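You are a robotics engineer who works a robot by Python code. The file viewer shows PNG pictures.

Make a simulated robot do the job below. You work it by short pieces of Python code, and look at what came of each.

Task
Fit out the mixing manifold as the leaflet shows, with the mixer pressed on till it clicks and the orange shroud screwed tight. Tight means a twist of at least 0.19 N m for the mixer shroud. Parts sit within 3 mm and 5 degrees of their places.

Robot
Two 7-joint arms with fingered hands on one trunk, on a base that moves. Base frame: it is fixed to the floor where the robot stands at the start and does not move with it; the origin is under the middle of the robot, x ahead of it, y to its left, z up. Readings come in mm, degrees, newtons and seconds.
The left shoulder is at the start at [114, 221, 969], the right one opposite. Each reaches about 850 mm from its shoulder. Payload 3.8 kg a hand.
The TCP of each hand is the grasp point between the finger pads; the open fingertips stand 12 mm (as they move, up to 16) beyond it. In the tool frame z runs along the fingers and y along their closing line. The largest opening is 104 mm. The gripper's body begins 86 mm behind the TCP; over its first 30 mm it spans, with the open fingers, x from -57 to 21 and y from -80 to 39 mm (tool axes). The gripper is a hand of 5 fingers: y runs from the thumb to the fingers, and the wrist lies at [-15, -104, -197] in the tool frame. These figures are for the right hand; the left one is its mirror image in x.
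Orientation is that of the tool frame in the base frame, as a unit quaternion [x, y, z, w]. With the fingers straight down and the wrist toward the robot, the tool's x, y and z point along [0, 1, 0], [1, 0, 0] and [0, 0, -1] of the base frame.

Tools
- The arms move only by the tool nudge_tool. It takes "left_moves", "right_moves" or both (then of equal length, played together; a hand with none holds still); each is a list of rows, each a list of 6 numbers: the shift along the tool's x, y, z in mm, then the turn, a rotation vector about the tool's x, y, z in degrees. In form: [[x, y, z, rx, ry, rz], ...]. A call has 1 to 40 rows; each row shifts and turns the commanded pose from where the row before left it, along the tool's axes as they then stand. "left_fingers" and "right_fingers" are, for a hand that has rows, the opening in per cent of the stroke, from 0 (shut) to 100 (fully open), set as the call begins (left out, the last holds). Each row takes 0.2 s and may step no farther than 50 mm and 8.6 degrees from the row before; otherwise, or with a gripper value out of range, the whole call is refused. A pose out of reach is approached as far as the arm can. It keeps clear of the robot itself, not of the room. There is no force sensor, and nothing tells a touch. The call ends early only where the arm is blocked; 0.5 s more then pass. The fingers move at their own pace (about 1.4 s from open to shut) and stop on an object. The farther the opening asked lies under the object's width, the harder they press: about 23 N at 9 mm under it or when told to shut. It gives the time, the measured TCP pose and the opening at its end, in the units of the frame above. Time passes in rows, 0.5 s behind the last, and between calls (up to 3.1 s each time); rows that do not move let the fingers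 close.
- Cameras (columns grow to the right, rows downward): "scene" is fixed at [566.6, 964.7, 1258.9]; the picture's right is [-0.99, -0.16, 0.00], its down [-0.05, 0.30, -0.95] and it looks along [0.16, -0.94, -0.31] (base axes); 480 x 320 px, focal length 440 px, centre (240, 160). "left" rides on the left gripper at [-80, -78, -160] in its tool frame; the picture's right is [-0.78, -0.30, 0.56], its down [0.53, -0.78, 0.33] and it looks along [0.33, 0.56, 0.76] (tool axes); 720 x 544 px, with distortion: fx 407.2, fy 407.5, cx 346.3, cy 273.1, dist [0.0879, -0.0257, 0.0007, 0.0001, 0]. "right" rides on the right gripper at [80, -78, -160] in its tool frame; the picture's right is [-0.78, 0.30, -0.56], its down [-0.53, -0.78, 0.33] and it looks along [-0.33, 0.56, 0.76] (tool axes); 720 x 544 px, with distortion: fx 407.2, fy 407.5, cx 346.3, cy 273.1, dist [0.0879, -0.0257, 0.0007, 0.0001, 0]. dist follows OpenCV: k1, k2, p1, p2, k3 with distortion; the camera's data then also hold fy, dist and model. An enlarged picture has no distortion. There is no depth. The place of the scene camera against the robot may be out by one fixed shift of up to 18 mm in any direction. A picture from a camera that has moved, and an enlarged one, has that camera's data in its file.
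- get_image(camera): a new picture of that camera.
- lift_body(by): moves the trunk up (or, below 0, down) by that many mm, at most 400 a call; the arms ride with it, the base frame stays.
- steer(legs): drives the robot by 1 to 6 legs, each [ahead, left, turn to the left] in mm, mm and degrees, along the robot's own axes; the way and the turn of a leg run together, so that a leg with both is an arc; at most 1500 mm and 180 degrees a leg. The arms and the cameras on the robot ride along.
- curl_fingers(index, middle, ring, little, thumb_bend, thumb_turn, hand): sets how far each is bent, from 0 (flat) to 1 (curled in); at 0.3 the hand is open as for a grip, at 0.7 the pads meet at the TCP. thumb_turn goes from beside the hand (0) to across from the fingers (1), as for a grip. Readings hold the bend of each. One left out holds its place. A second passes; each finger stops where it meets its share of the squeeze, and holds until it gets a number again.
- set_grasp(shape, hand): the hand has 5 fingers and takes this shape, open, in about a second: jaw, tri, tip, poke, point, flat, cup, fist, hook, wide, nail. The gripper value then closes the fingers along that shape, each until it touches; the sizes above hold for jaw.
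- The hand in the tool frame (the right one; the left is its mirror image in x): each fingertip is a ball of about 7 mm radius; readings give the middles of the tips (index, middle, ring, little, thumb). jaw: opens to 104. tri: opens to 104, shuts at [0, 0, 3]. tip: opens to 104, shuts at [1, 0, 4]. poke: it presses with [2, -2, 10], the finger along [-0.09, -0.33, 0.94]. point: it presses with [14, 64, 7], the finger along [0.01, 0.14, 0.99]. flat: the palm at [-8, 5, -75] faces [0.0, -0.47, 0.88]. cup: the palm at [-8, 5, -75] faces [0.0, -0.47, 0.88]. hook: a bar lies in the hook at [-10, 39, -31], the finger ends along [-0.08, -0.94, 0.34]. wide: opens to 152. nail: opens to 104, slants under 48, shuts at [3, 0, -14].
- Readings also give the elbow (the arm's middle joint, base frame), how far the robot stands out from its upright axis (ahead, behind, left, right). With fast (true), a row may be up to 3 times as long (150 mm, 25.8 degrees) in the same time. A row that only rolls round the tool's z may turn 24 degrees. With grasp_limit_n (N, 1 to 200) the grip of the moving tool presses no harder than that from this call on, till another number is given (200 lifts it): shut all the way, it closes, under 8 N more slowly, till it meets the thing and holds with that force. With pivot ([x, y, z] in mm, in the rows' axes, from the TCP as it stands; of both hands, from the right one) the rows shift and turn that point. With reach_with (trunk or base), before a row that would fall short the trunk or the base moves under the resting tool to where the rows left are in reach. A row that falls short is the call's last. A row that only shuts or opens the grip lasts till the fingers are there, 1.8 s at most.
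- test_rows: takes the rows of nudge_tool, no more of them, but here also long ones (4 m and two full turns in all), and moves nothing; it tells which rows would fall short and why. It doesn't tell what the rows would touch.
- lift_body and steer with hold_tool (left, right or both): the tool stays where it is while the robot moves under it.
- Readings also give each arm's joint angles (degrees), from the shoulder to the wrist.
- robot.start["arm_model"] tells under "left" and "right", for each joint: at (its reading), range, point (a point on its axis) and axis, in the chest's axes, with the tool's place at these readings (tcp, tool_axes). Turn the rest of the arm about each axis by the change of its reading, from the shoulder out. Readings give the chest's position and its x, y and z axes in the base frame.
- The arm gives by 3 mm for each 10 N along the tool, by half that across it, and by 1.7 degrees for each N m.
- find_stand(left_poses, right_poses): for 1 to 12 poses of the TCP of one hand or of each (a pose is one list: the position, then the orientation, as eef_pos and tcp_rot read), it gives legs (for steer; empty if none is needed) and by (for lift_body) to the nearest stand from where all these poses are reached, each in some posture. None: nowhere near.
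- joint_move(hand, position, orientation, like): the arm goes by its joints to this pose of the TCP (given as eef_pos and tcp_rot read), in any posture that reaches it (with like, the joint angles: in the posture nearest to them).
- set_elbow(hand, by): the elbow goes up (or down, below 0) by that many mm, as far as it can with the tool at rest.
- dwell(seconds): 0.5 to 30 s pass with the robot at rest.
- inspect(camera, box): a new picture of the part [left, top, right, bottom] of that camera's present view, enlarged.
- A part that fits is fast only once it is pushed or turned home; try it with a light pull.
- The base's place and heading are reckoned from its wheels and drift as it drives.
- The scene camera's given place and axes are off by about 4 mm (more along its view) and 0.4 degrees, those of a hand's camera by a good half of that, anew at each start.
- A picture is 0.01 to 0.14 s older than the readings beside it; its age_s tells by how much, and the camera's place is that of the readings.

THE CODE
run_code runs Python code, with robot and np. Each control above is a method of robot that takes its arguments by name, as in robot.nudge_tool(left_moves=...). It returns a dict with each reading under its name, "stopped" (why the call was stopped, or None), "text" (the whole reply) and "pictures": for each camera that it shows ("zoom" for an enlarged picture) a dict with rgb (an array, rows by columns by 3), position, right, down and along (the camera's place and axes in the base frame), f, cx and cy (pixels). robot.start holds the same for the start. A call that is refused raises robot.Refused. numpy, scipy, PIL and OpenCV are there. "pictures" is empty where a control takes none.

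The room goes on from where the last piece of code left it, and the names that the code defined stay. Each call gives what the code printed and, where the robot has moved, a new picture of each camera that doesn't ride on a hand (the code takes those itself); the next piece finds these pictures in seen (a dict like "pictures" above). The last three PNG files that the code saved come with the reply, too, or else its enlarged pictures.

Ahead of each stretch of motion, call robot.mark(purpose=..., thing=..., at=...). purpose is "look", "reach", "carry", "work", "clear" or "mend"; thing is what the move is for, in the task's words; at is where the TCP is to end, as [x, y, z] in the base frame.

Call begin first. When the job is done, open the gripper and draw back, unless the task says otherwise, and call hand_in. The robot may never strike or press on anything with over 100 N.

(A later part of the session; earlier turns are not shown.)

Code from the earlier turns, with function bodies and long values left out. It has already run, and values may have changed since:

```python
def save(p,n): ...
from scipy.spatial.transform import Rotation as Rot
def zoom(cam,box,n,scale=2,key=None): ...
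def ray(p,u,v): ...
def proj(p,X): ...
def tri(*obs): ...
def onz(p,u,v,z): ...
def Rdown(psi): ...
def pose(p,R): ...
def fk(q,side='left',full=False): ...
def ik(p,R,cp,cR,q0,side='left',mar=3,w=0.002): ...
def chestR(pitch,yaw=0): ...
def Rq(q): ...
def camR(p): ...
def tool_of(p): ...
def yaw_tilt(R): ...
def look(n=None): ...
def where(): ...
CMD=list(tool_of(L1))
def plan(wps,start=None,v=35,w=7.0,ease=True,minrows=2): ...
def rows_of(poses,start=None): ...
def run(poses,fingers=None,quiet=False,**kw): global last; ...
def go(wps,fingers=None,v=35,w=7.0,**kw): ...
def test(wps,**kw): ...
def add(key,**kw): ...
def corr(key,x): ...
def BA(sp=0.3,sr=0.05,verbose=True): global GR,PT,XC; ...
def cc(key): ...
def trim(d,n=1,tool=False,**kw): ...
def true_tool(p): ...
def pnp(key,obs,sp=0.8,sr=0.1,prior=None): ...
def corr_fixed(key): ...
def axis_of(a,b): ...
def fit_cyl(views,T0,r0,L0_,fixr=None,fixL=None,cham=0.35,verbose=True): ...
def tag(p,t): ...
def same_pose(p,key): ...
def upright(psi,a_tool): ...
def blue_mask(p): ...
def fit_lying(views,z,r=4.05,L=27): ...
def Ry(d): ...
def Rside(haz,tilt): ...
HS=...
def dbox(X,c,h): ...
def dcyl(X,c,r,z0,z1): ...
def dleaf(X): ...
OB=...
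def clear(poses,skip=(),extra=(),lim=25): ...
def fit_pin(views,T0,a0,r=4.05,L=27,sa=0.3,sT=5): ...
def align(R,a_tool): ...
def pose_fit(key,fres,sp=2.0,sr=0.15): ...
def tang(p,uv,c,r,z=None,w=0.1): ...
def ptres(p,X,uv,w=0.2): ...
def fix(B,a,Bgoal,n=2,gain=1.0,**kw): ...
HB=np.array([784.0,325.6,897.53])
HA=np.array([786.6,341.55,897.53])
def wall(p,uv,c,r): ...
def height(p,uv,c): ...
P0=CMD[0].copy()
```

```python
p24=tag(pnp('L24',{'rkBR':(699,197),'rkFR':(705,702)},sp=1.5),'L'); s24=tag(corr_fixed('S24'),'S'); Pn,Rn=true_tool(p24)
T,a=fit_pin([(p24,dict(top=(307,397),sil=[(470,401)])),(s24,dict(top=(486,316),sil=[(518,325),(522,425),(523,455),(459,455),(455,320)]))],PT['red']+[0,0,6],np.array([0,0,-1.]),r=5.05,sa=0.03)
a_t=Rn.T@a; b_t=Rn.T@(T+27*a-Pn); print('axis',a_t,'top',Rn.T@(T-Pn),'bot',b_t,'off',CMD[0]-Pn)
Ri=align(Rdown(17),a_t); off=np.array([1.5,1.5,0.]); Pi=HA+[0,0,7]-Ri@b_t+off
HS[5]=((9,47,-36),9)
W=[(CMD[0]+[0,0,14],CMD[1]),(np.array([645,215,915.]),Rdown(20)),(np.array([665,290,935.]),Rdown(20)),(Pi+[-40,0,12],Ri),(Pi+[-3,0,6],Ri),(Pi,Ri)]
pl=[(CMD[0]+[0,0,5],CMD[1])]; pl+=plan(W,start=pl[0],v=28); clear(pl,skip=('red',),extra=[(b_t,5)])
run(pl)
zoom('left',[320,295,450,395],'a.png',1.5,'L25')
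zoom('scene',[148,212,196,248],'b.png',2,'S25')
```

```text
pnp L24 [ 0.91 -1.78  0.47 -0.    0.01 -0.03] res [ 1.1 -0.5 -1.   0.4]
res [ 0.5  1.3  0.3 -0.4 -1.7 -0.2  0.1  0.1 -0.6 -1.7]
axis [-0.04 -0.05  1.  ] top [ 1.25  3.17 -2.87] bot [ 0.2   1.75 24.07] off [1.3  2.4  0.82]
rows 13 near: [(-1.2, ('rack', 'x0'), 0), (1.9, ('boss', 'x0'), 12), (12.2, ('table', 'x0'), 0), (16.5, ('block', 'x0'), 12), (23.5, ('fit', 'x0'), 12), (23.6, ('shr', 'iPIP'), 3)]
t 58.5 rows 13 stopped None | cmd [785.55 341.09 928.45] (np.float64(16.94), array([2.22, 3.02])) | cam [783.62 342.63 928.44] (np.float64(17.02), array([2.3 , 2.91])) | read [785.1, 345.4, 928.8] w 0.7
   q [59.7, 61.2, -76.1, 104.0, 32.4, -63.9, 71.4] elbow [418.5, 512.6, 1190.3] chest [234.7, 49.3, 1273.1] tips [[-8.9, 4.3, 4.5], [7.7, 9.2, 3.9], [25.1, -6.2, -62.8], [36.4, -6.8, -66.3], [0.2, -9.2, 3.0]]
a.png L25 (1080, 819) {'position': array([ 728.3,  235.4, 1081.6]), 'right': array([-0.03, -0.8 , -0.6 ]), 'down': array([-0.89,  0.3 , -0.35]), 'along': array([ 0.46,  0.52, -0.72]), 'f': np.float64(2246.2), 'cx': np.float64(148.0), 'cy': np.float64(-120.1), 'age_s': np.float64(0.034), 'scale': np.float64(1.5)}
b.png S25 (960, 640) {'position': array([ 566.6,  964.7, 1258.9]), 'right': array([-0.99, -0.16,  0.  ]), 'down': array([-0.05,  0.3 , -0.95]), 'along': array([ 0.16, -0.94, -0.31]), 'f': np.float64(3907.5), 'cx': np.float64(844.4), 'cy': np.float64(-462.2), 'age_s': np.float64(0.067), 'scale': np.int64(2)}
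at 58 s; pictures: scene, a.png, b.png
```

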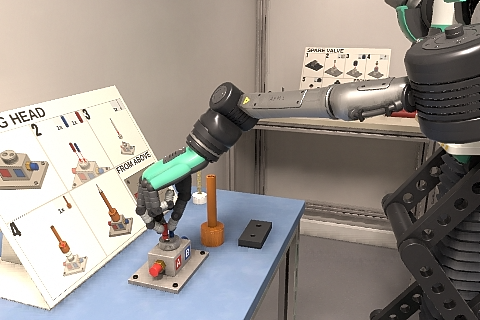

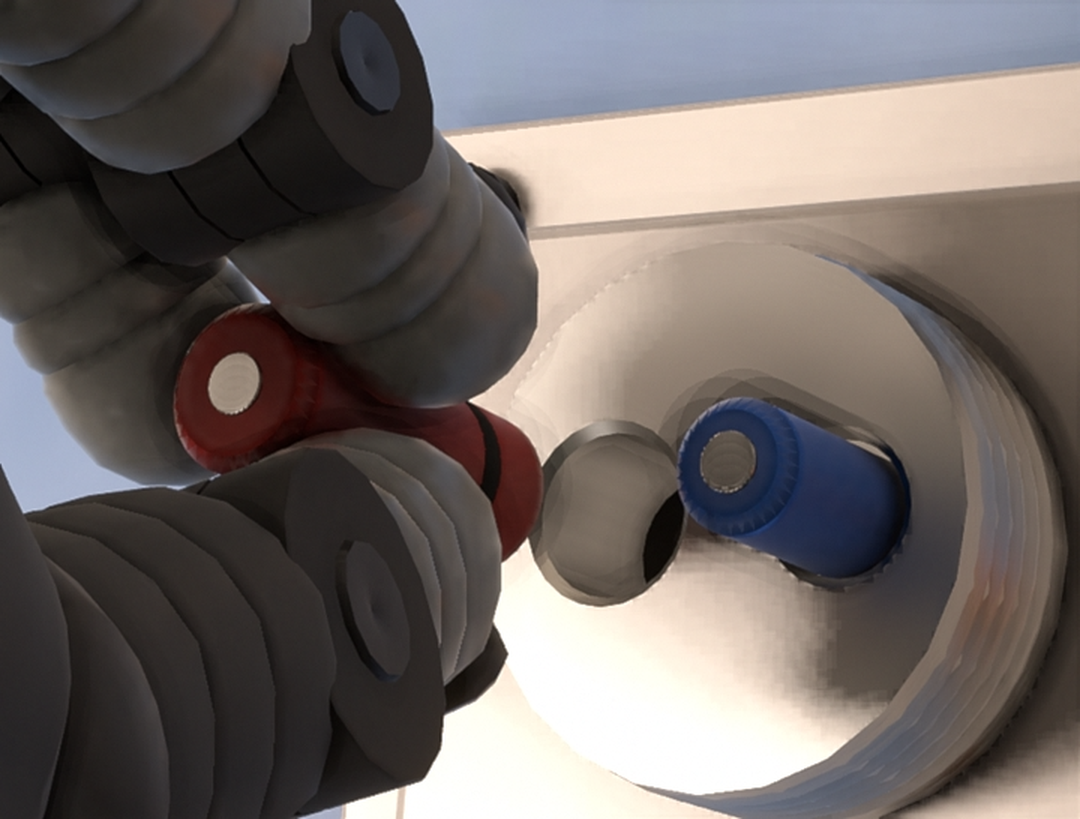

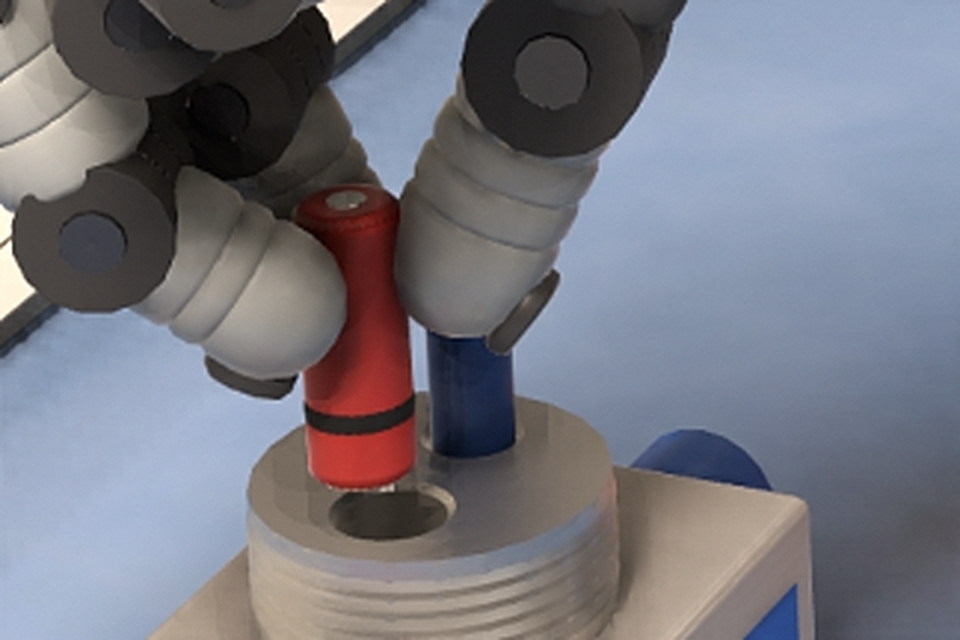

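```python
PT['HA']=HA; PT['bluetop']=HB+[0,0,13.03]
p25=pose_fit('L25',lambda p:ptres(p,HA,(608.5,513),.1)+ptres(p,PT['bluetop'],(728,461),.25))
s25=tag(corr_fixed('S25'),'S'); Pn,Rn=true_tool(p25); print(proj(s25,HA))
T,a=fit_pin([(p25,dict(top=(234,383),sil=[(470,402),(505,419)],ring=[((543,485),26,5.05),((525,537),26,5.05)])),(s25,dict(top=(346,201),sil=[(294,215),(303,390),(307,460),(400,215),(413,380),(416,455)],ring=[((362,490),27,4.05)]))],HA+[0,0,33],np.array([0,0,-1.]),r=5.05)
B=T+27*a; print('bottom-hole',B-HA,'tilt',np.degrees(a[:2]),'in tool',Rn.T@(T-Pn),Rn.T@(B-Pn))
def fix(B,a,Bgoal,n=2,gain=1.0,yaw=0,Pn=None,**kw):
    Rx=Rot.from_euler('z',yaw,degrees=True)*Rot.from_rotvec(np.cross(a,[0,0,-1.])*gain); rv=Rx.as_rotvec()
    P0,R0_=CMD[0].copy(),CMD[1].copy(); Pa=P0 if Pn is None else Pn; out=[]
    for i in range(1,n+1):
        Ri_=Rot.from_rotvec(rv*i/n).as_matrix(); out.append((B+(Bgoal-B)*i/n+Ri_@(Pa-B)+(P0-Pa),Ri_@R0_))
    return run(out,**kw)
```

```text
pose L25 [0.8  0.31 1.27 0.03 0.01 0.02] res [-0.4  0.3  0.9 -0.8]
[392.69 511.18]
res [  8.6  11.8  -4.2  -7.   11.    9.6  -2.4  16.9 -11.    5.4  11.9   6.2  -6.9 -14.2   1.4]
bottom-hole [-1.05  0.72  2.92] tilt [ -5.35 -12.11] in tool [3.63 4.81 3.4 ] [-2.05 -0.66 29.22]
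at 58 s; pictures: none, as the robot has not moved
```

```python
X,e=tri((p25,234,383),(s25,346,201)); print(X-HA,e,Rn.T@(X-Pn))
T,a=fit_pin([(p25,dict(top=(234,383),sil=[(470,402),(505,419)],ring=[((543,485),26,5.05),((525,537),26,5.05)])),(s25,dict(top=(346,201),sil=[(294,215),(303,390),(307,460),(400,215),(413,380),(416,455)],ring=[((362,490),27,4.05)]))],X,np.array([0,0,-1.]),r=5.05)
B=T+27*a; print('bottom-hole',B-HA,'tilt',np.degrees(a[:2]),'in tool',Rn.T@(T-Pn),Rn.T@(B-Pn))
```

```text
[ 1.27  4.26 33.78] [0.09 0.09] [ 1.79  4.23 -1.3 ]
res [ 0.4  0.7 -0.5 -0.2  0.8  0.1 -0.2 -0.2 -1.9 -0.4  0.1 -1.1 -0.2 -1.1  0.2]
bottom-hole [0.69 5.21 6.81] tilt [-1.2   2.04] in tool [ 1.78  4.21 -1.31] [ 1.86  2.52 25.64]
at 58 s; pictures: none, as the robot has not moved
```

```python
fix(B,a,HA+[0,0,2.8],n=3,yaw=11,Pn=Pn)
zoom('left',[320,295,450,395],'a.png',1.5,'L26')
zoom('scene',[148,212,196,248],'b.png',2,'S26')
```

```text
t 59.5 rows 3 stopped None | cmd [784.95 336.19 924.5 ] (np.float64(28.07), array([3.17, 1.62])) | cam [784.49 336.49 924.74] (np.float64(28.15), array([3.38, 1.65])) | read [785.0, 337.9, 925.3] w 0.7
   q [58.2, 57.9, -74.8, 103.8, 28.6, -71.9, 83.2] elbow [425.1, 503.2, 1180.7] chest [234.9, 49.1, 1273.1] tips [[-8.9, 4.3, 4.5], [7.7, 9.2, 3.9], [25.1, -6.2, -62.8], [36.4, -6.8, -66.3], [0.2, -9.2, 3.0]]
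a.png L26 (1080, 819) {'position': array([ 746.1,  225.1, 1080.1]), 'right': array([ 0.14, -0.81, -0.57]), 'down': array([-0.92,  0.12, -0.38]), 'along': array([ 0.38,  0.58, -0.72]), 'f': np.float64(2246.2), 'cx': np.float64(148.0), 'cy': np.float64(-120.1), 'age_s': np.float64(0.031), 'scale': np.float64(1.5)}
b.png S26 (960, 640) {'position': array([ 566.6,  964.7, 1258.9]), 'right': array([-0.99, -0.16,  0.  ]), 'down': array([-0.05,  0.3 , -0.95]), 'along': array([ 0.16, -0.94, -0.31]), 'f': np.float64(3907.5), 'cx': np.float64(844.4), 'cy': np.float64(-462.2), 'age_s': np.float64(0.064), 'scale': np.int64(2)}
at 59 s; pictures: scene, a.png, b.png
```

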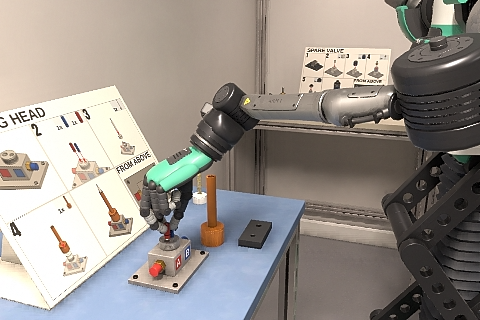

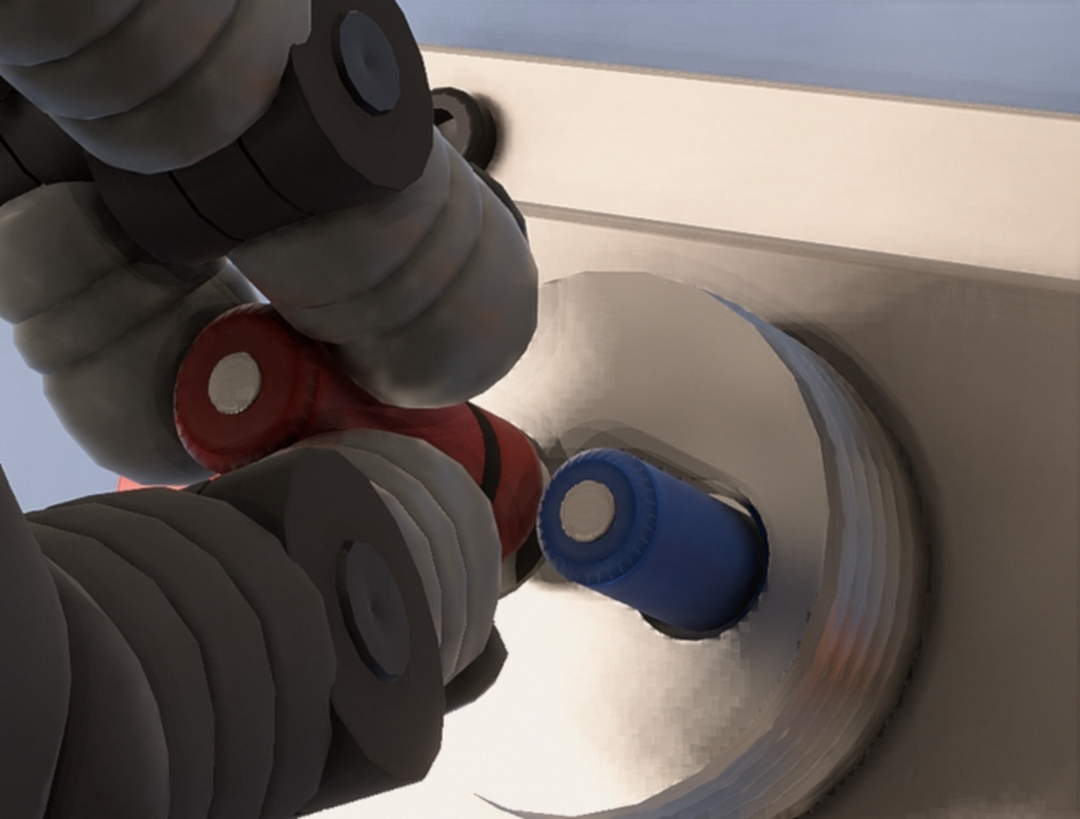

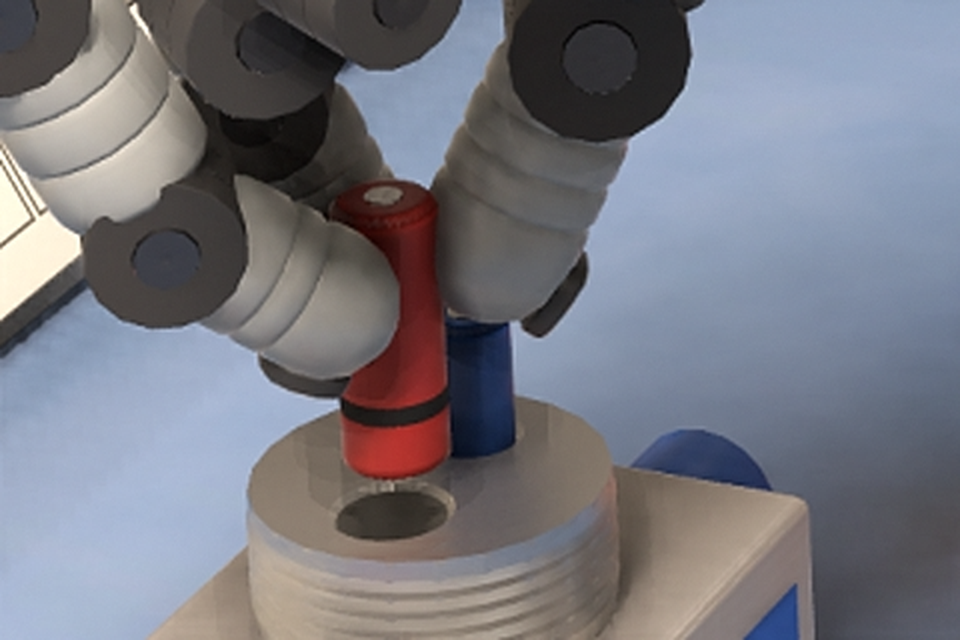

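```python
bt=onz(p25,728,461,897.53+13.03); print(bt-HB)
p26=pose_fit('L26',lambda p:ptres(p,bt,(587,510),.1)); s26=tag(corr_fixed('S26'),'S'); Pn,Rn=true_tool(p26)
X,e=tri((p26,234,383),(s26,383,196)); print(X-HA,e)
T,a=fit_pin([(p26,dict(top=(234,383),sil=[(470,402),(505,419)],ring=[((543,485),26,5.05),((525,537),26,5.05)])),(s26,dict(top=(383,196),sil=[(331,210),(341,395),(343,450),(438,208),(447,370),(451,445)],ring=[((398,479),27,4.05)]))],X,np.array([0,0,-1.]),r=5.05)
B=T+27*a; print('bottom-hole',B-HA,'tilt',np.degrees(a[:2]),'in tool',Rn.T@(T-Pn),Rn.T@(B-Pn), proj(p26,HA))
```

```text
[-0.14  0.28 13.03]
pose L26 [-0.02  0.26  0.15  0.    0.   -0.  ] res [-0. -0.]
[ 0.15 -2.74 30.96] [0.02 0.02]
res [-0.   0.3 -0.3  0.1  0.5  0.6  0.1 -0.4 -1.1 -0.9 -0.4 -0.8 -0.5 -0.5  0. ]
bottom-hole [ 0.12 -2.55  4.06] tilt [0.03 0.55] in tool [ 0.69  3.15 -3.5 ] [ 0.98  1.51 23.45] [477.63 515.04]
at 59 s; pictures: none, as the robot has not moved
```

```python
trim([-0.1,2.2,-2.2],n=1)
zoom('left',[320,295,450,395],'a.png',1.5,'L27')
zoom('scene',[148,212,196,248],'b.png',2,'S27')
```

```text
t 60.0 rows 1 stopped None | cmd [784.85 338.39 922.3 ] (np.float64(28.07), array([3.17, 1.62])) | cam [783.63 338.55 921.5 ] (np.float64(28.11), array([3.34, 1.64])) | read [784.7, 339.2, 922.9] w 0.7
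   q [57.9, 58.1, -74.9, 103.5, 28.5, -71.3, 83.1] elbow [426.4, 504.1, 1178.2] chest [234.9, 49.2, 1273.1] tips [[-8.9, 4.3, 4.5], [7.7, 9.2, 3.9], [25.1, -6.2, -62.8], [36.4, -6.8, -66.3], [0.2, -9.2, 3.0]]
a.png L27 (1080, 819) {'position': array([ 745.3,  227.2, 1076.9]), 'right': array([ 0.14, -0.81, -0.57]), 'down': array([-0.92,  0.12, -0.38]), 'along': array([ 0.38,  0.58, -0.72]), 'f': np.float64(2246.2), 'cx': np.float64(148.0), 'cy': np.float64(-120.1), 'age_s': np.float64(0.046), 'scale': np.float64(1.5)}
b.png S27 (960, 640) {'position': array([ 566.6,  964.7, 1258.9]), 'right': array([-0.99, -0.16,  0.  ]), 'down': array([-0.05,  0.3 , -0.95]), 'along': array([ 0.16, -0.94, -0.31]), 'f': np.float64(3907.5), 'cx': np.float64(844.4), 'cy': np.float64(-462.2), 'age_s': np.float64(0.079), 'scale': np.int64(2)}
at 60 s; pictures: scene, a.png, b.png
```

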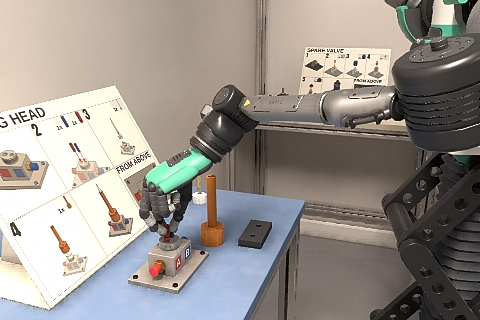

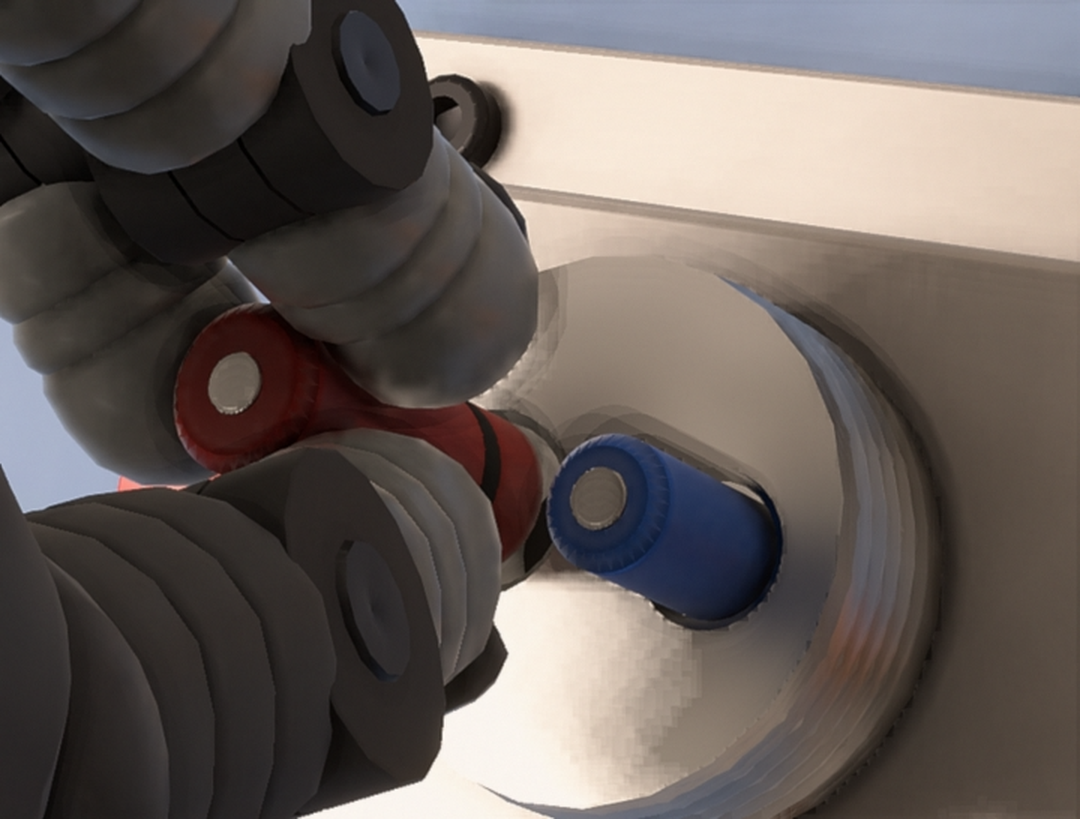

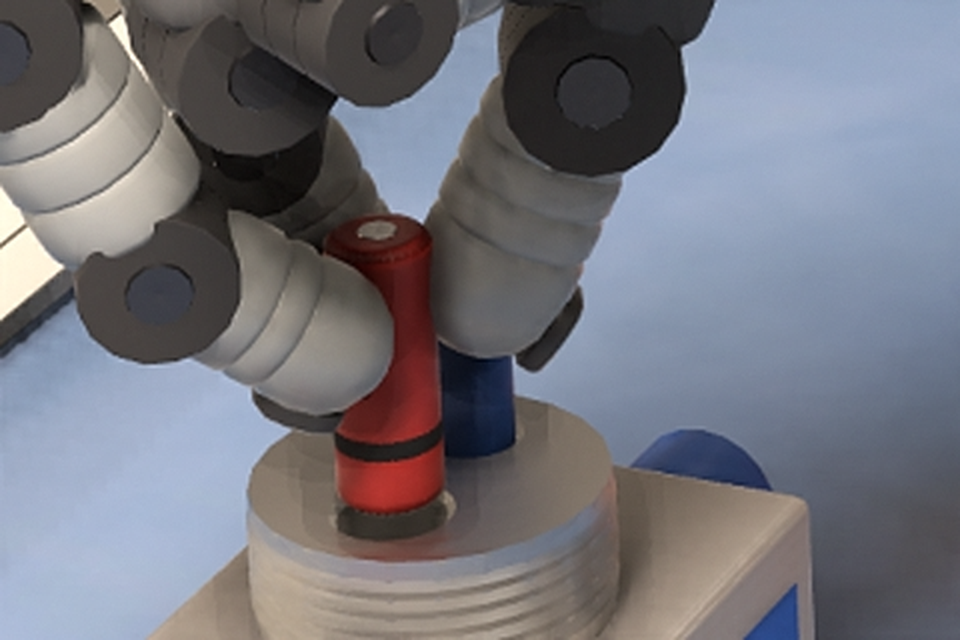

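```python
p27=pose_fit('L27',lambda p:ptres(p,bt,(598,498),.1)); s27=tag(corr_fixed('S27'),'S')
X,e=tri((p27,234,383),(s27,377,231)); B=X+27*a; print(X-HA,e,B-HA)
d=HA-B
if np.linalg.norm(d[:2])<1.0:
    robot.mark(purpose='work',thing='red pin into hole A',at=[float(x) for x in CMD[0]+[0,0,-11]])
    P0=CMD[0].copy(); run([(P0+[d[0],d[1],-z],CMD[1]) for z in (1.2,3.2,6.5,-d[2]+9.5)])
    zoom('left',[320,295,450,395],'a.png',1.5,'L28')
    zoom('scene',[148,212,196,248],'b.png',2,'S28')
```

```text
pose L27 [ 0.84  0.55  0.53  0.   -0.   -0.  ] res [-0. -0.]
[ 0.12 -0.63 28.42] [0.03 0.03] [ 0.13 -0.37  1.42]
t 61.3 rows 4 stopped None | cmd [784.72 338.75 911.38] (np.float64(28.07), array([3.17, 1.62])) | cam [784.92 337.92 913.2 ] (np.float64(28.03), array([3.4 , 1.72])) | read [784.9, 338.3, 913.5] w 0.8
   q [57.0, 57.5, -75.2, 102.6, 27.3, -70.5, 83.8] elbow [423.6, 503.1, 1177.4] chest [234.9, 49.3, 1273.1] tips [[-8.9, 4.3, 4.5], [7.7, 9.2, 3.9], [25.1, -6.2, -62.8], [36.4, -6.8, -66.3], [0.2, -9.2, 3.0]]
a.png L28 (1080, 819) {'position': array([ 746.3,  226.4, 1068.4]), 'right': array([ 0.14, -0.81, -0.57]), 'down': array([-0.92,  0.12, -0.38]), 'along': array([ 0.38,  0.58, -0.72]), 'f': np.float64(2246.2), 'cx': np.float64(148.0), 'cy': np.float64(-120.1), 'age_s': np.float64(0.025), 'scale': np.float64(1.5)}
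b.png S28 (960, 640) {'position': array([ 566.6,  964.7, 1258.9]), 'right': array([-0.99, -0.16,  0.  ]), 'down': array([-0.05,  0.3 , -0.95]), 'along': array([ 0.16, -0.94, -0.31]), 'f': np.float64(3907.5), 'cx': np.float64(844.4), 'cy': np.float64(-462.2), 'age_s': np.float64(0.124), 'scale': np.int64(2)}
at 61 s; pictures: scene, a.png, b.png
```

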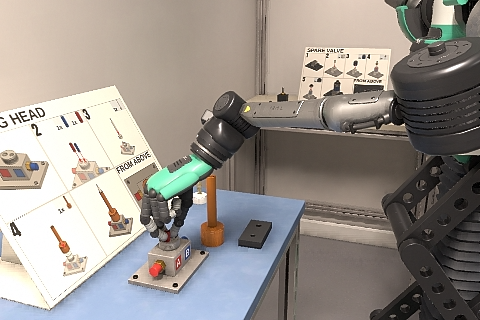

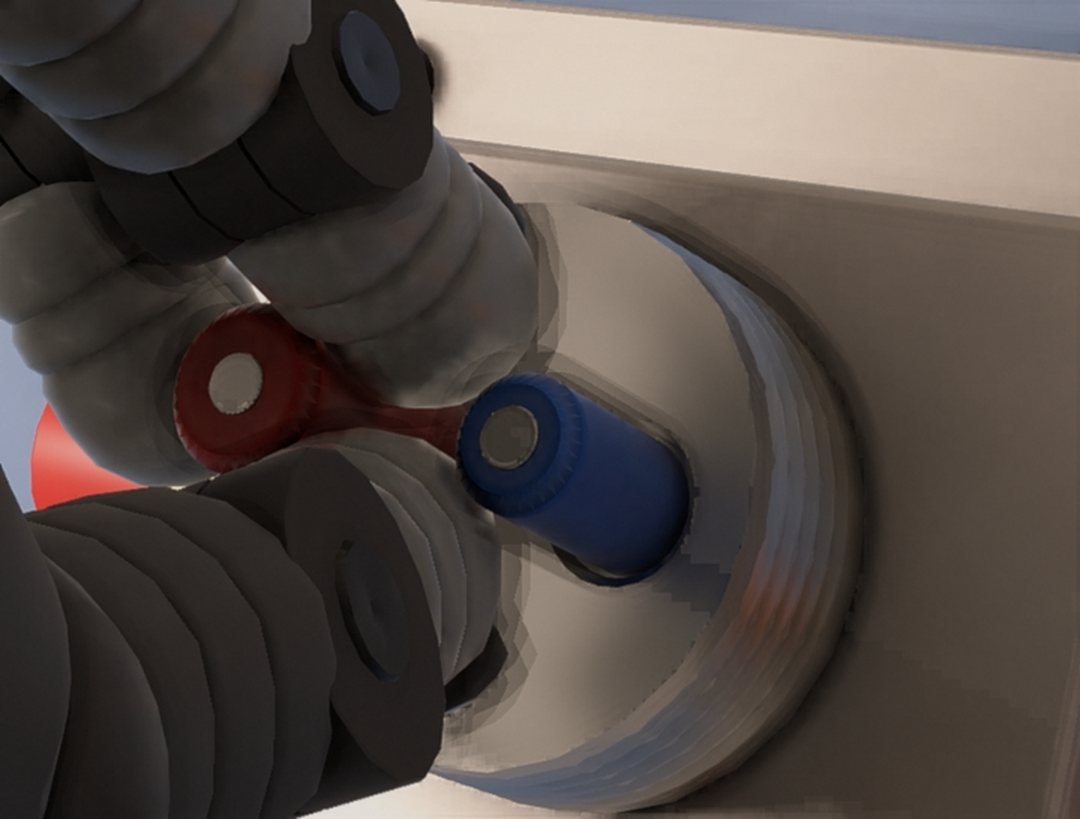

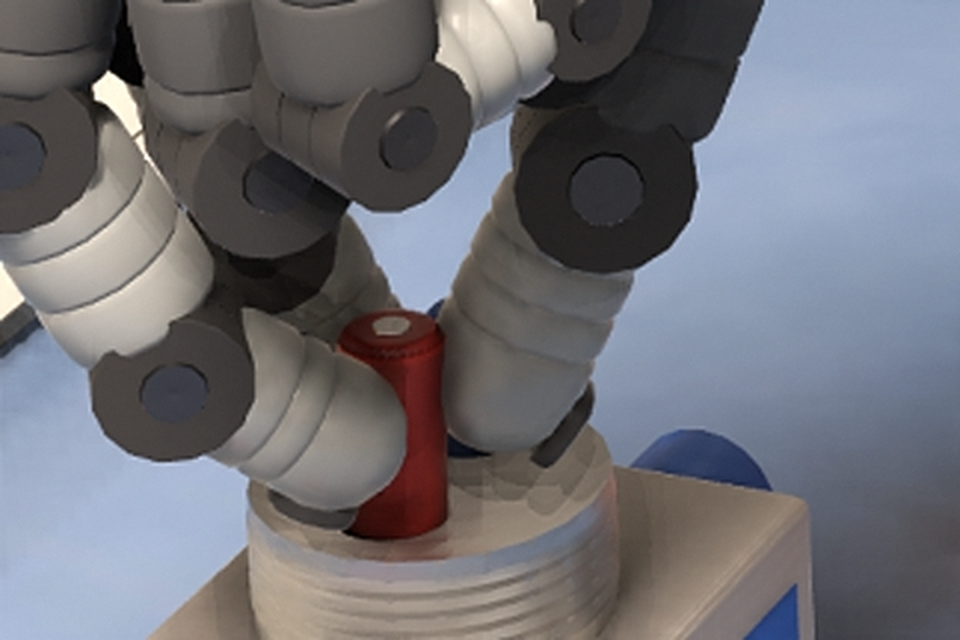

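```python
trim([0.4,0.3,-2.5],n=1)
robot.mark(purpose='clear',thing='red pin',at=[float(x) for x in CMD[0]+[0,0,25]])
P0=CMD[0].copy(); run([(P0+[0,0,z],CMD[1]) for z in (0,0,0,4,12,24)],fingers=16)
zoom('left',[320,295,470,405],'a.png',1.5,'L29')
zoom('scene',[148,212,196,248],'b.png',2,'S29')
```

```text
t 61.7 rows 1 stopped None | cmd [785.12 339.05 908.88] (np.float64(28.07), array([3.17, 1.62])) | cam [783.78 339.46 910.16] (np.float64(28.07), array([3.37, 1.76])) | read [785.4, 339.5, 911.1] w 0.8
   q [56.9, 57.4, -75.3, 102.4, 27.2, -70.3, 83.8] elbow [427.2, 503.5, 1173.3] chest [234.8, 49.3, 1273.1] tips [[-8.9, 4.3, 4.5], [7.7, 9.2, 3.9], [25.1, -6.2, -62.8], [36.4, -6.8, -66.3], [0.2, -9.2, 3.0]]
t 64.2 rows 6 stopped None | cmd [785.12 339.05 932.88] (np.float64(28.07), array([3.17, 1.62])) | cam [784.9  337.7  933.83] (np.float64(28.1), array([3.43, 1.63])) | read [784.8, 339.8, 934.7] w 16.0
   q [58.4, 58.5, -73.6, 104.7, 29.5, -72.7, 82.2] elbow [425.1, 503.7, 1181.5] chest [234.8, 49.2, 1273.1] tips [[-9.0, 15.9, 4.0], [8.4, 16.3, 4.2], [25.0, -6.9, -56.2], [35.8, -8.1, -61.6], [-0.9, -15.5, 3.2]]
a.png L29 (1080, 819) {'position': array([ 746.3,  226.4, 1089.2]), 'right': array([ 0.14, -0.81, -0.57]), 'down': array([-0.92,  0.12, -0.38]), 'along': array([ 0.38,  0.58, -0.72]), 'f': np.float64(1967.4), 'cx': np.float64(126.9), 'cy': np.float64(-94.6), 'age_s': np.float64(0.031), 'scale': np.float64(1.5)}
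b.png S29 (960, 640) {'position': array([ 566.6,  964.7, 1258.9]), 'right': array([-0.99, -0.16,  0.  ]), 'down': array([-0.05,  0.3 , -0.95]), 'along': array([ 0.16, -0.94, -0.31]), 'f': np.float64(3907.5), 'cx': np.float64(844.4), 'cy': np.float64(-462.2), 'age_s': np.float64(0.064), 'scale': np.int64(2)}
at 64 s; pictures: scene, a.png, b.png
```

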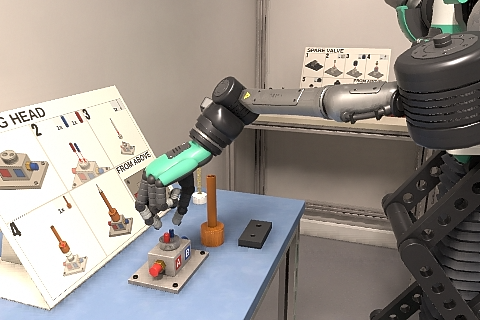

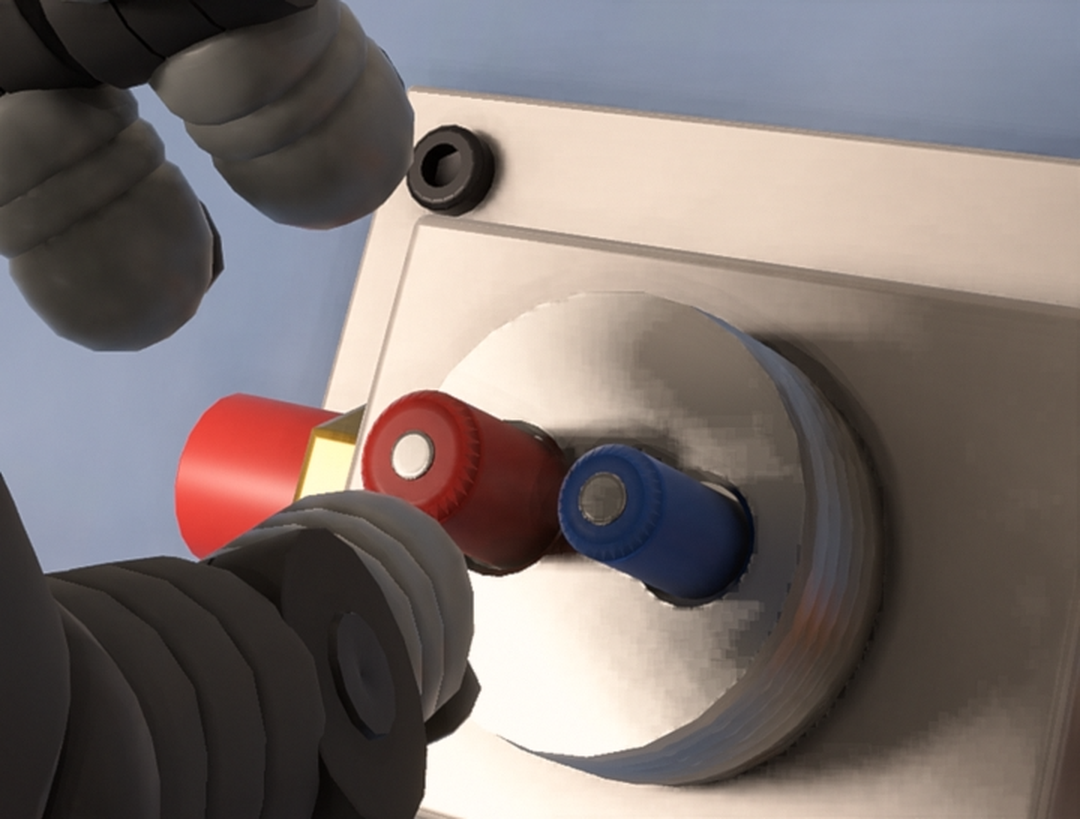

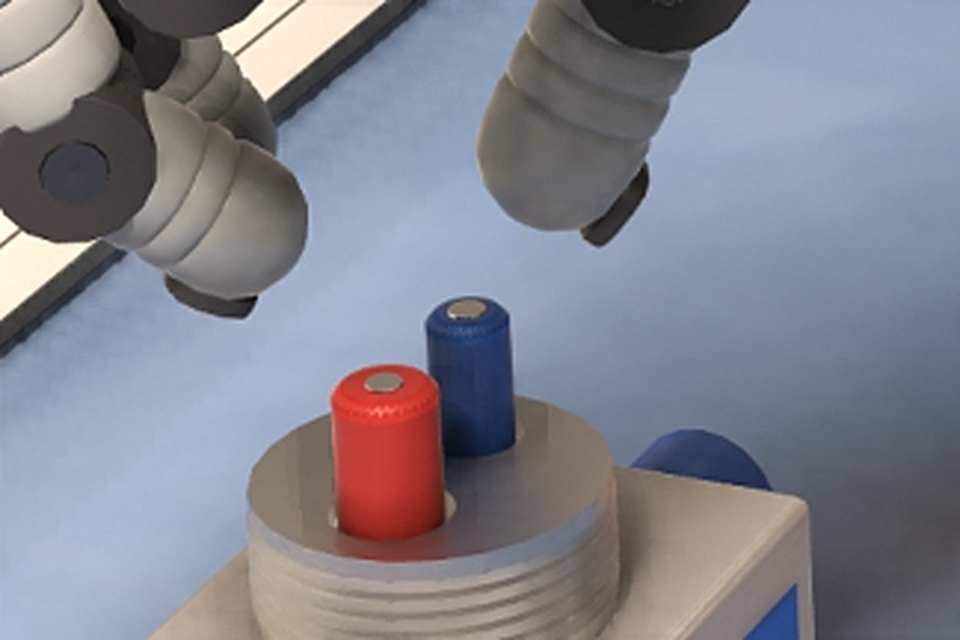

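```python
print(height(tag(corr_fixed('S29'),'S'),(384,383),HA),height(tag(corr_fixed('S29'),'S'),(466,309),HB))
OB.pop('red')
MX=(PT['mixtip']+PT['mixhub'])/2; Rm=Rdown(10); off=np.array([1.3,1.5,0])
Pm=np.r_[MX[:2],960]-Rm@[0.3,2.6,0]
robot.mark(purpose='reach',thing='mixer',at=[float(x) for x in Pm])
W=[(np.array([790,315,985.]),Rdown(25)),(np.array([800,200,1030.]),Rdown(18)),(Pm+off+[0,22,72],Rm),(Pm+off+[0,0,55],Rm),(Pm+off+[0,0,28],Rm)]
pl=plan(W,v=38); clear(pl,extra=[((0,22,4),8),((9,22,4),8),((-9,22,4),8),((0,-22,4),9)])
run(pl,fingers=30,grasp_limit_n=200)
zoom('left',[290,260,560,520],'a.png',1.5,'L30')
zoom('scene',[150,125,255,210],'b.png',2,'S30')
```

```text
(np.float64(13.25), array([0.1 , 0.04])) (np.float64(13.06), array([-0.09, -0.03]))
rows 12 near: [(6.9, ('mix', 'x0'), 10), (8.1, ('mix', 'x3'), 11), (8.5, ('mix', 'x2'), 11), (9.1, ('mix', 'x1'), 11), (15.4, ('mix', 'iDIP'), 11)]
t 67.2 rows 12 stopped None | cmd [806.96  42.8  988.  ] (np.float64(10.0), array([0., 0.])) | cam [802.67  41.3  991.04] (np.float64(10.1), array([ 0.2 , -0.17])) | read [804.6, 41.8, 991.6] w 30.2
   q [71.5, 17.3, -78.8, 87.3, 34.0, -85.2, 77.7] elbow [544.4, 331.1, 1176.8] chest [234.8, 48.9, 1273.4] tips [[-8.4, 22.4, 4.8], [7.7, 23.0, 2.8], [25.0, -6.9, -56.2], [35.8, -8.1, -61.6], [0.4, -23.4, 3.1]]
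a.png L30 (1080, 819) {'position': array([ 741.4,  -50.8, 1151.6]), 'right': array([-0.15, -0.82, -0.56]), 'down': array([-0.86,  0.39, -0.34]), 'along': array([ 0.49,  0.42, -0.76]), 'f': np.float64(880.8), 'cx': np.float64(194.4), 'cy': np.float64(28.2), 'age_s': np.float64(0.021), 'scale': np.float64(1.5)}
b.png S30 (960, 640) {'position': array([ 566.6,  964.7, 1258.9]), 'right': array([-0.99, -0.16,  0.  ]), 'down': array([-0.05,  0.3 , -0.95]), 'along': array([ 0.16, -0.94, -0.31]), 'f': np.float64(1655.0), 'cx': np.float64(381.2), 'cy': np.float64(131.8), 'age_s': np.float64(0.121), 'scale': np.int64(2)}
at 67 s; pictures: scene, a.png, b.png
```

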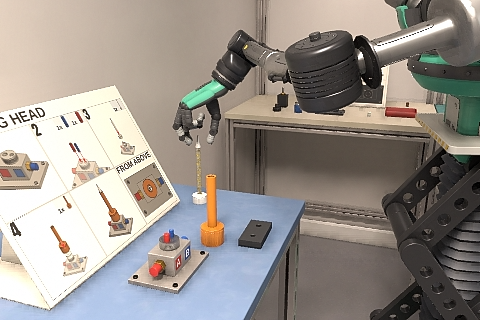

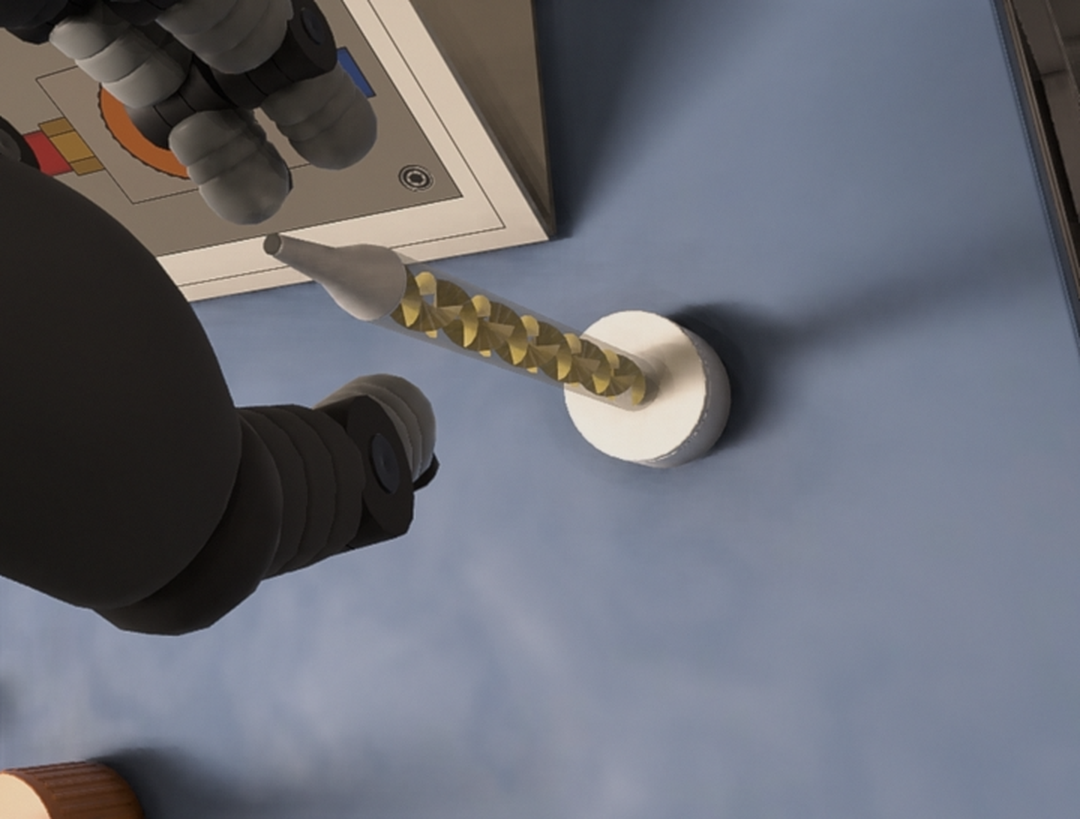

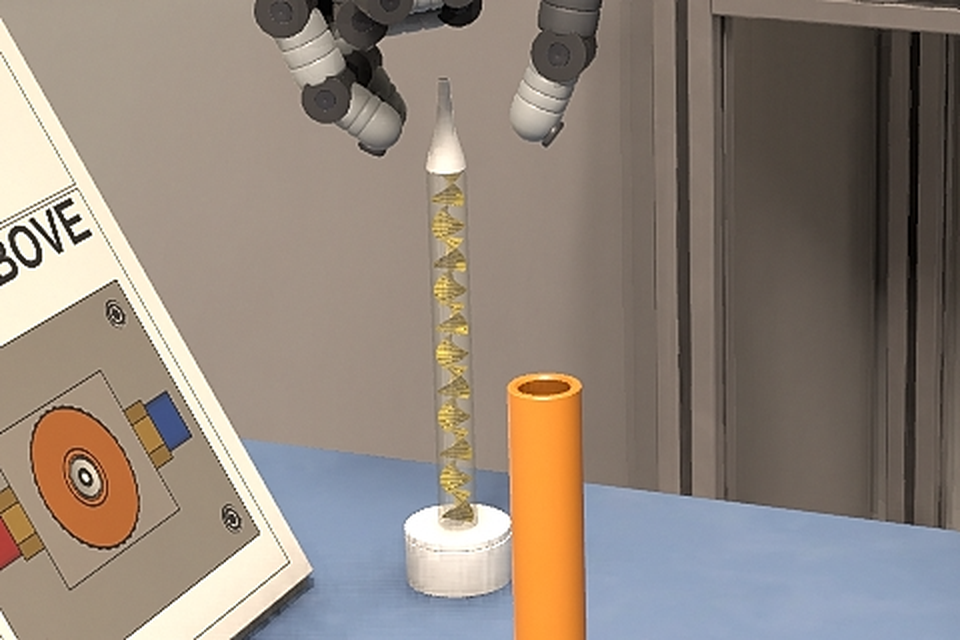

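```python
s30=tag(corr_fixed('S30'),'S')
def hand_fix(key,pairs,skey,tipobs,sp=3.0):
    """pose of a hand picture from known points and from fingertips seen in the scene picture"""
    s=corr_fixed(skey)
    def fr(p):
        P_,R_=true_tool(p); r=[]
        for X,uv,w in pairs: r+=ptres(p,X,uv,w)
        for tp,uv in tipobs: r+=ptres(s,P_+R_@np.array(tp),uv,0.6)
        return r
    p=pose_fit(key,fr,sp=sp); return p,*true_tool(p)
p30,Pn,Rn=hand_fix('L30',[(PT['mixtip'],(272,244),0.25),(PT['mixhub'],(635.5,387),0.4)],'S30',[((8.3,23,3.6),(377,125)),((0.3,-23.2,3.0),(536,115))])
print(Pn,CMD[0]-Pn,'tip',Rn.T@(PT['mixtip']-Pn),'hub',Rn.T@(PT['mixhub']-Pn))
print('tube top',height(s30,(446,168),MX)[0]+897.53,'hub bottom',height(s30,(459,575),MX)[0]+897.53)
zoom('left',[450,340,545,435],'a.png',1.5,'L30b')
```

```text
pose L30 [ 1.07 -0.74 -0.5   0.09 -0.05 -0.  ] res [ 1.   1.1 -0.7 -0.1  1.5  0.6  0.9  0.9]
[803.75  40.58 990.53] [ 3.21  2.22 -2.53] tip [ 0.46  4.62 -8.74] hub [  1.16   4.1  133.65]
tube top 971.87 hub bottom 840.14
a.png L30b (1080, 819) {'position': array([ 741.4,  -50.8, 1151.6]), 'right': array([-0.15, -0.82, -0.56]), 'down': array([-0.86,  0.39, -0.34]), 'along': array([ 0.49,  0.42, -0.76]), 'f': np.float64(2382.3), 'cx': np.float64(-507.3), 'cy': np.float64(-382.8), 'age_s': np.float64(0.021), 'scale': np.float64(1.5)}
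at 67 s; pictures: a.png
```

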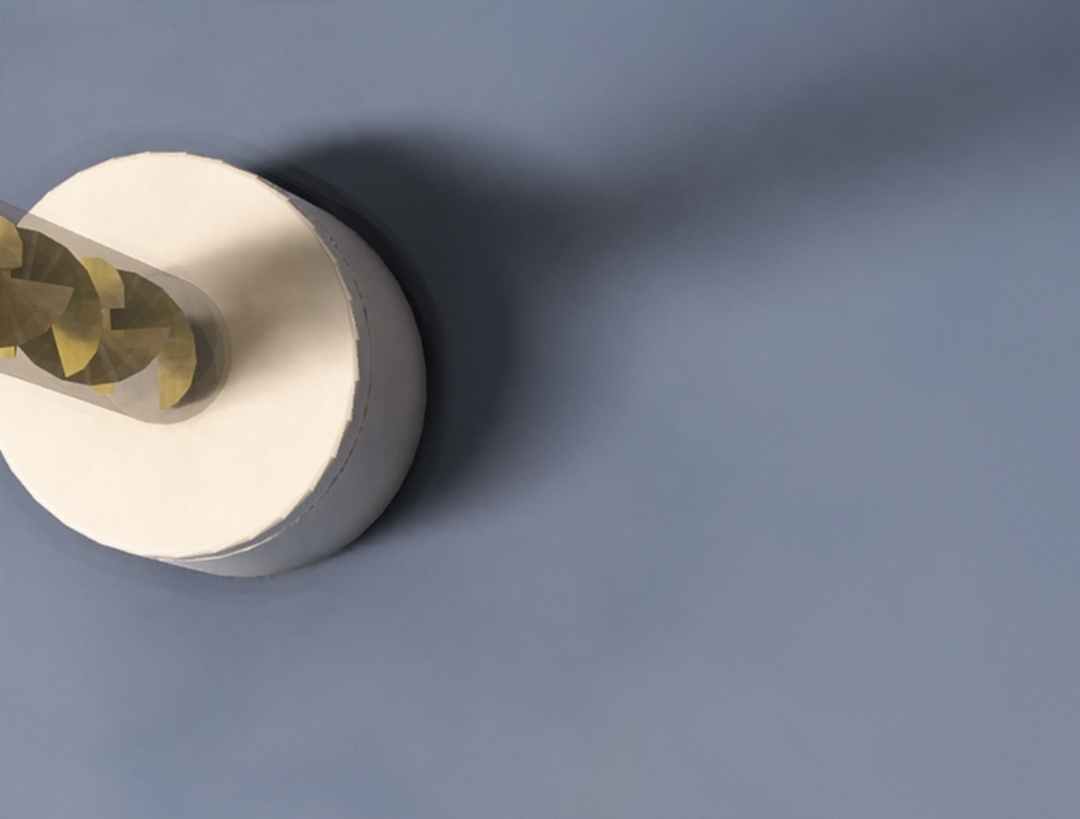

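```python
P0=CMD[0].copy(); d=CMD[1]@np.array([0.4,1.6,30])
run([(P0+d*f,CMD[1]) for f in (0.2,0.5,0.8,1.0)],fingers=20)
zoom('left',[270,260,540,470],'a.png',1.5,'L31')
zoom('scene',[150,125,255,210],'b.png',2,'S31')
```

```text
t 68.5 rows 4 stopped None | cmd [808.47  43.48 958.  ] (np.float64(10.0), array([0., 0.])) | cam [808.16  43.57 958.97] (np.float64(10.2), array([ 0.29, -0.15])) | read [808.4, 44.4, 959.2] w 19.3
   q [68.9, 16.8, -80.1, 84.6, 31.6, -81.7, 78.1] elbow [540.1, 328.1, 1162.3] chest [234.9, 49.1, 1273.4] tips [[-7.8, 16.8, 3.7], [9.0, 17.9, 3.8], [25.0, -6.9, -56.2], [35.8, -8.1, -61.6], [0.2, -17.6, 3.6]]
a.png L31 (1080, 819) {'position': array([ 746.8,  -48.7, 1119.4]), 'right': array([-0.15, -0.82, -0.56]), 'down': array([-0.86,  0.39, -0.34]), 'along': array([ 0.49,  0.42, -0.76]), 'f': np.float64(1081.4), 'cx': np.float64(208.3), 'cy': np.float64(34.6), 'age_s': np.float64(0.034), 'scale': np.float64(1.5)}
b.png S31 (960, 640) {'position': array([ 566.6,  964.7, 1258.9]), 'right': array([-0.99, -0.16,  0.  ]), 'down': array([-0.05,  0.3 , -0.95]), 'along': array([ 0.16, -0.94, -0.31]), 'f': np.float64(1655.0), 'cx': np.float64(381.2), 'cy': np.float64(131.8), 'age_s': np.float64(0.1), 'scale': np.int64(2)}
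at 68 s; pictures: scene, a.png, b.png
```

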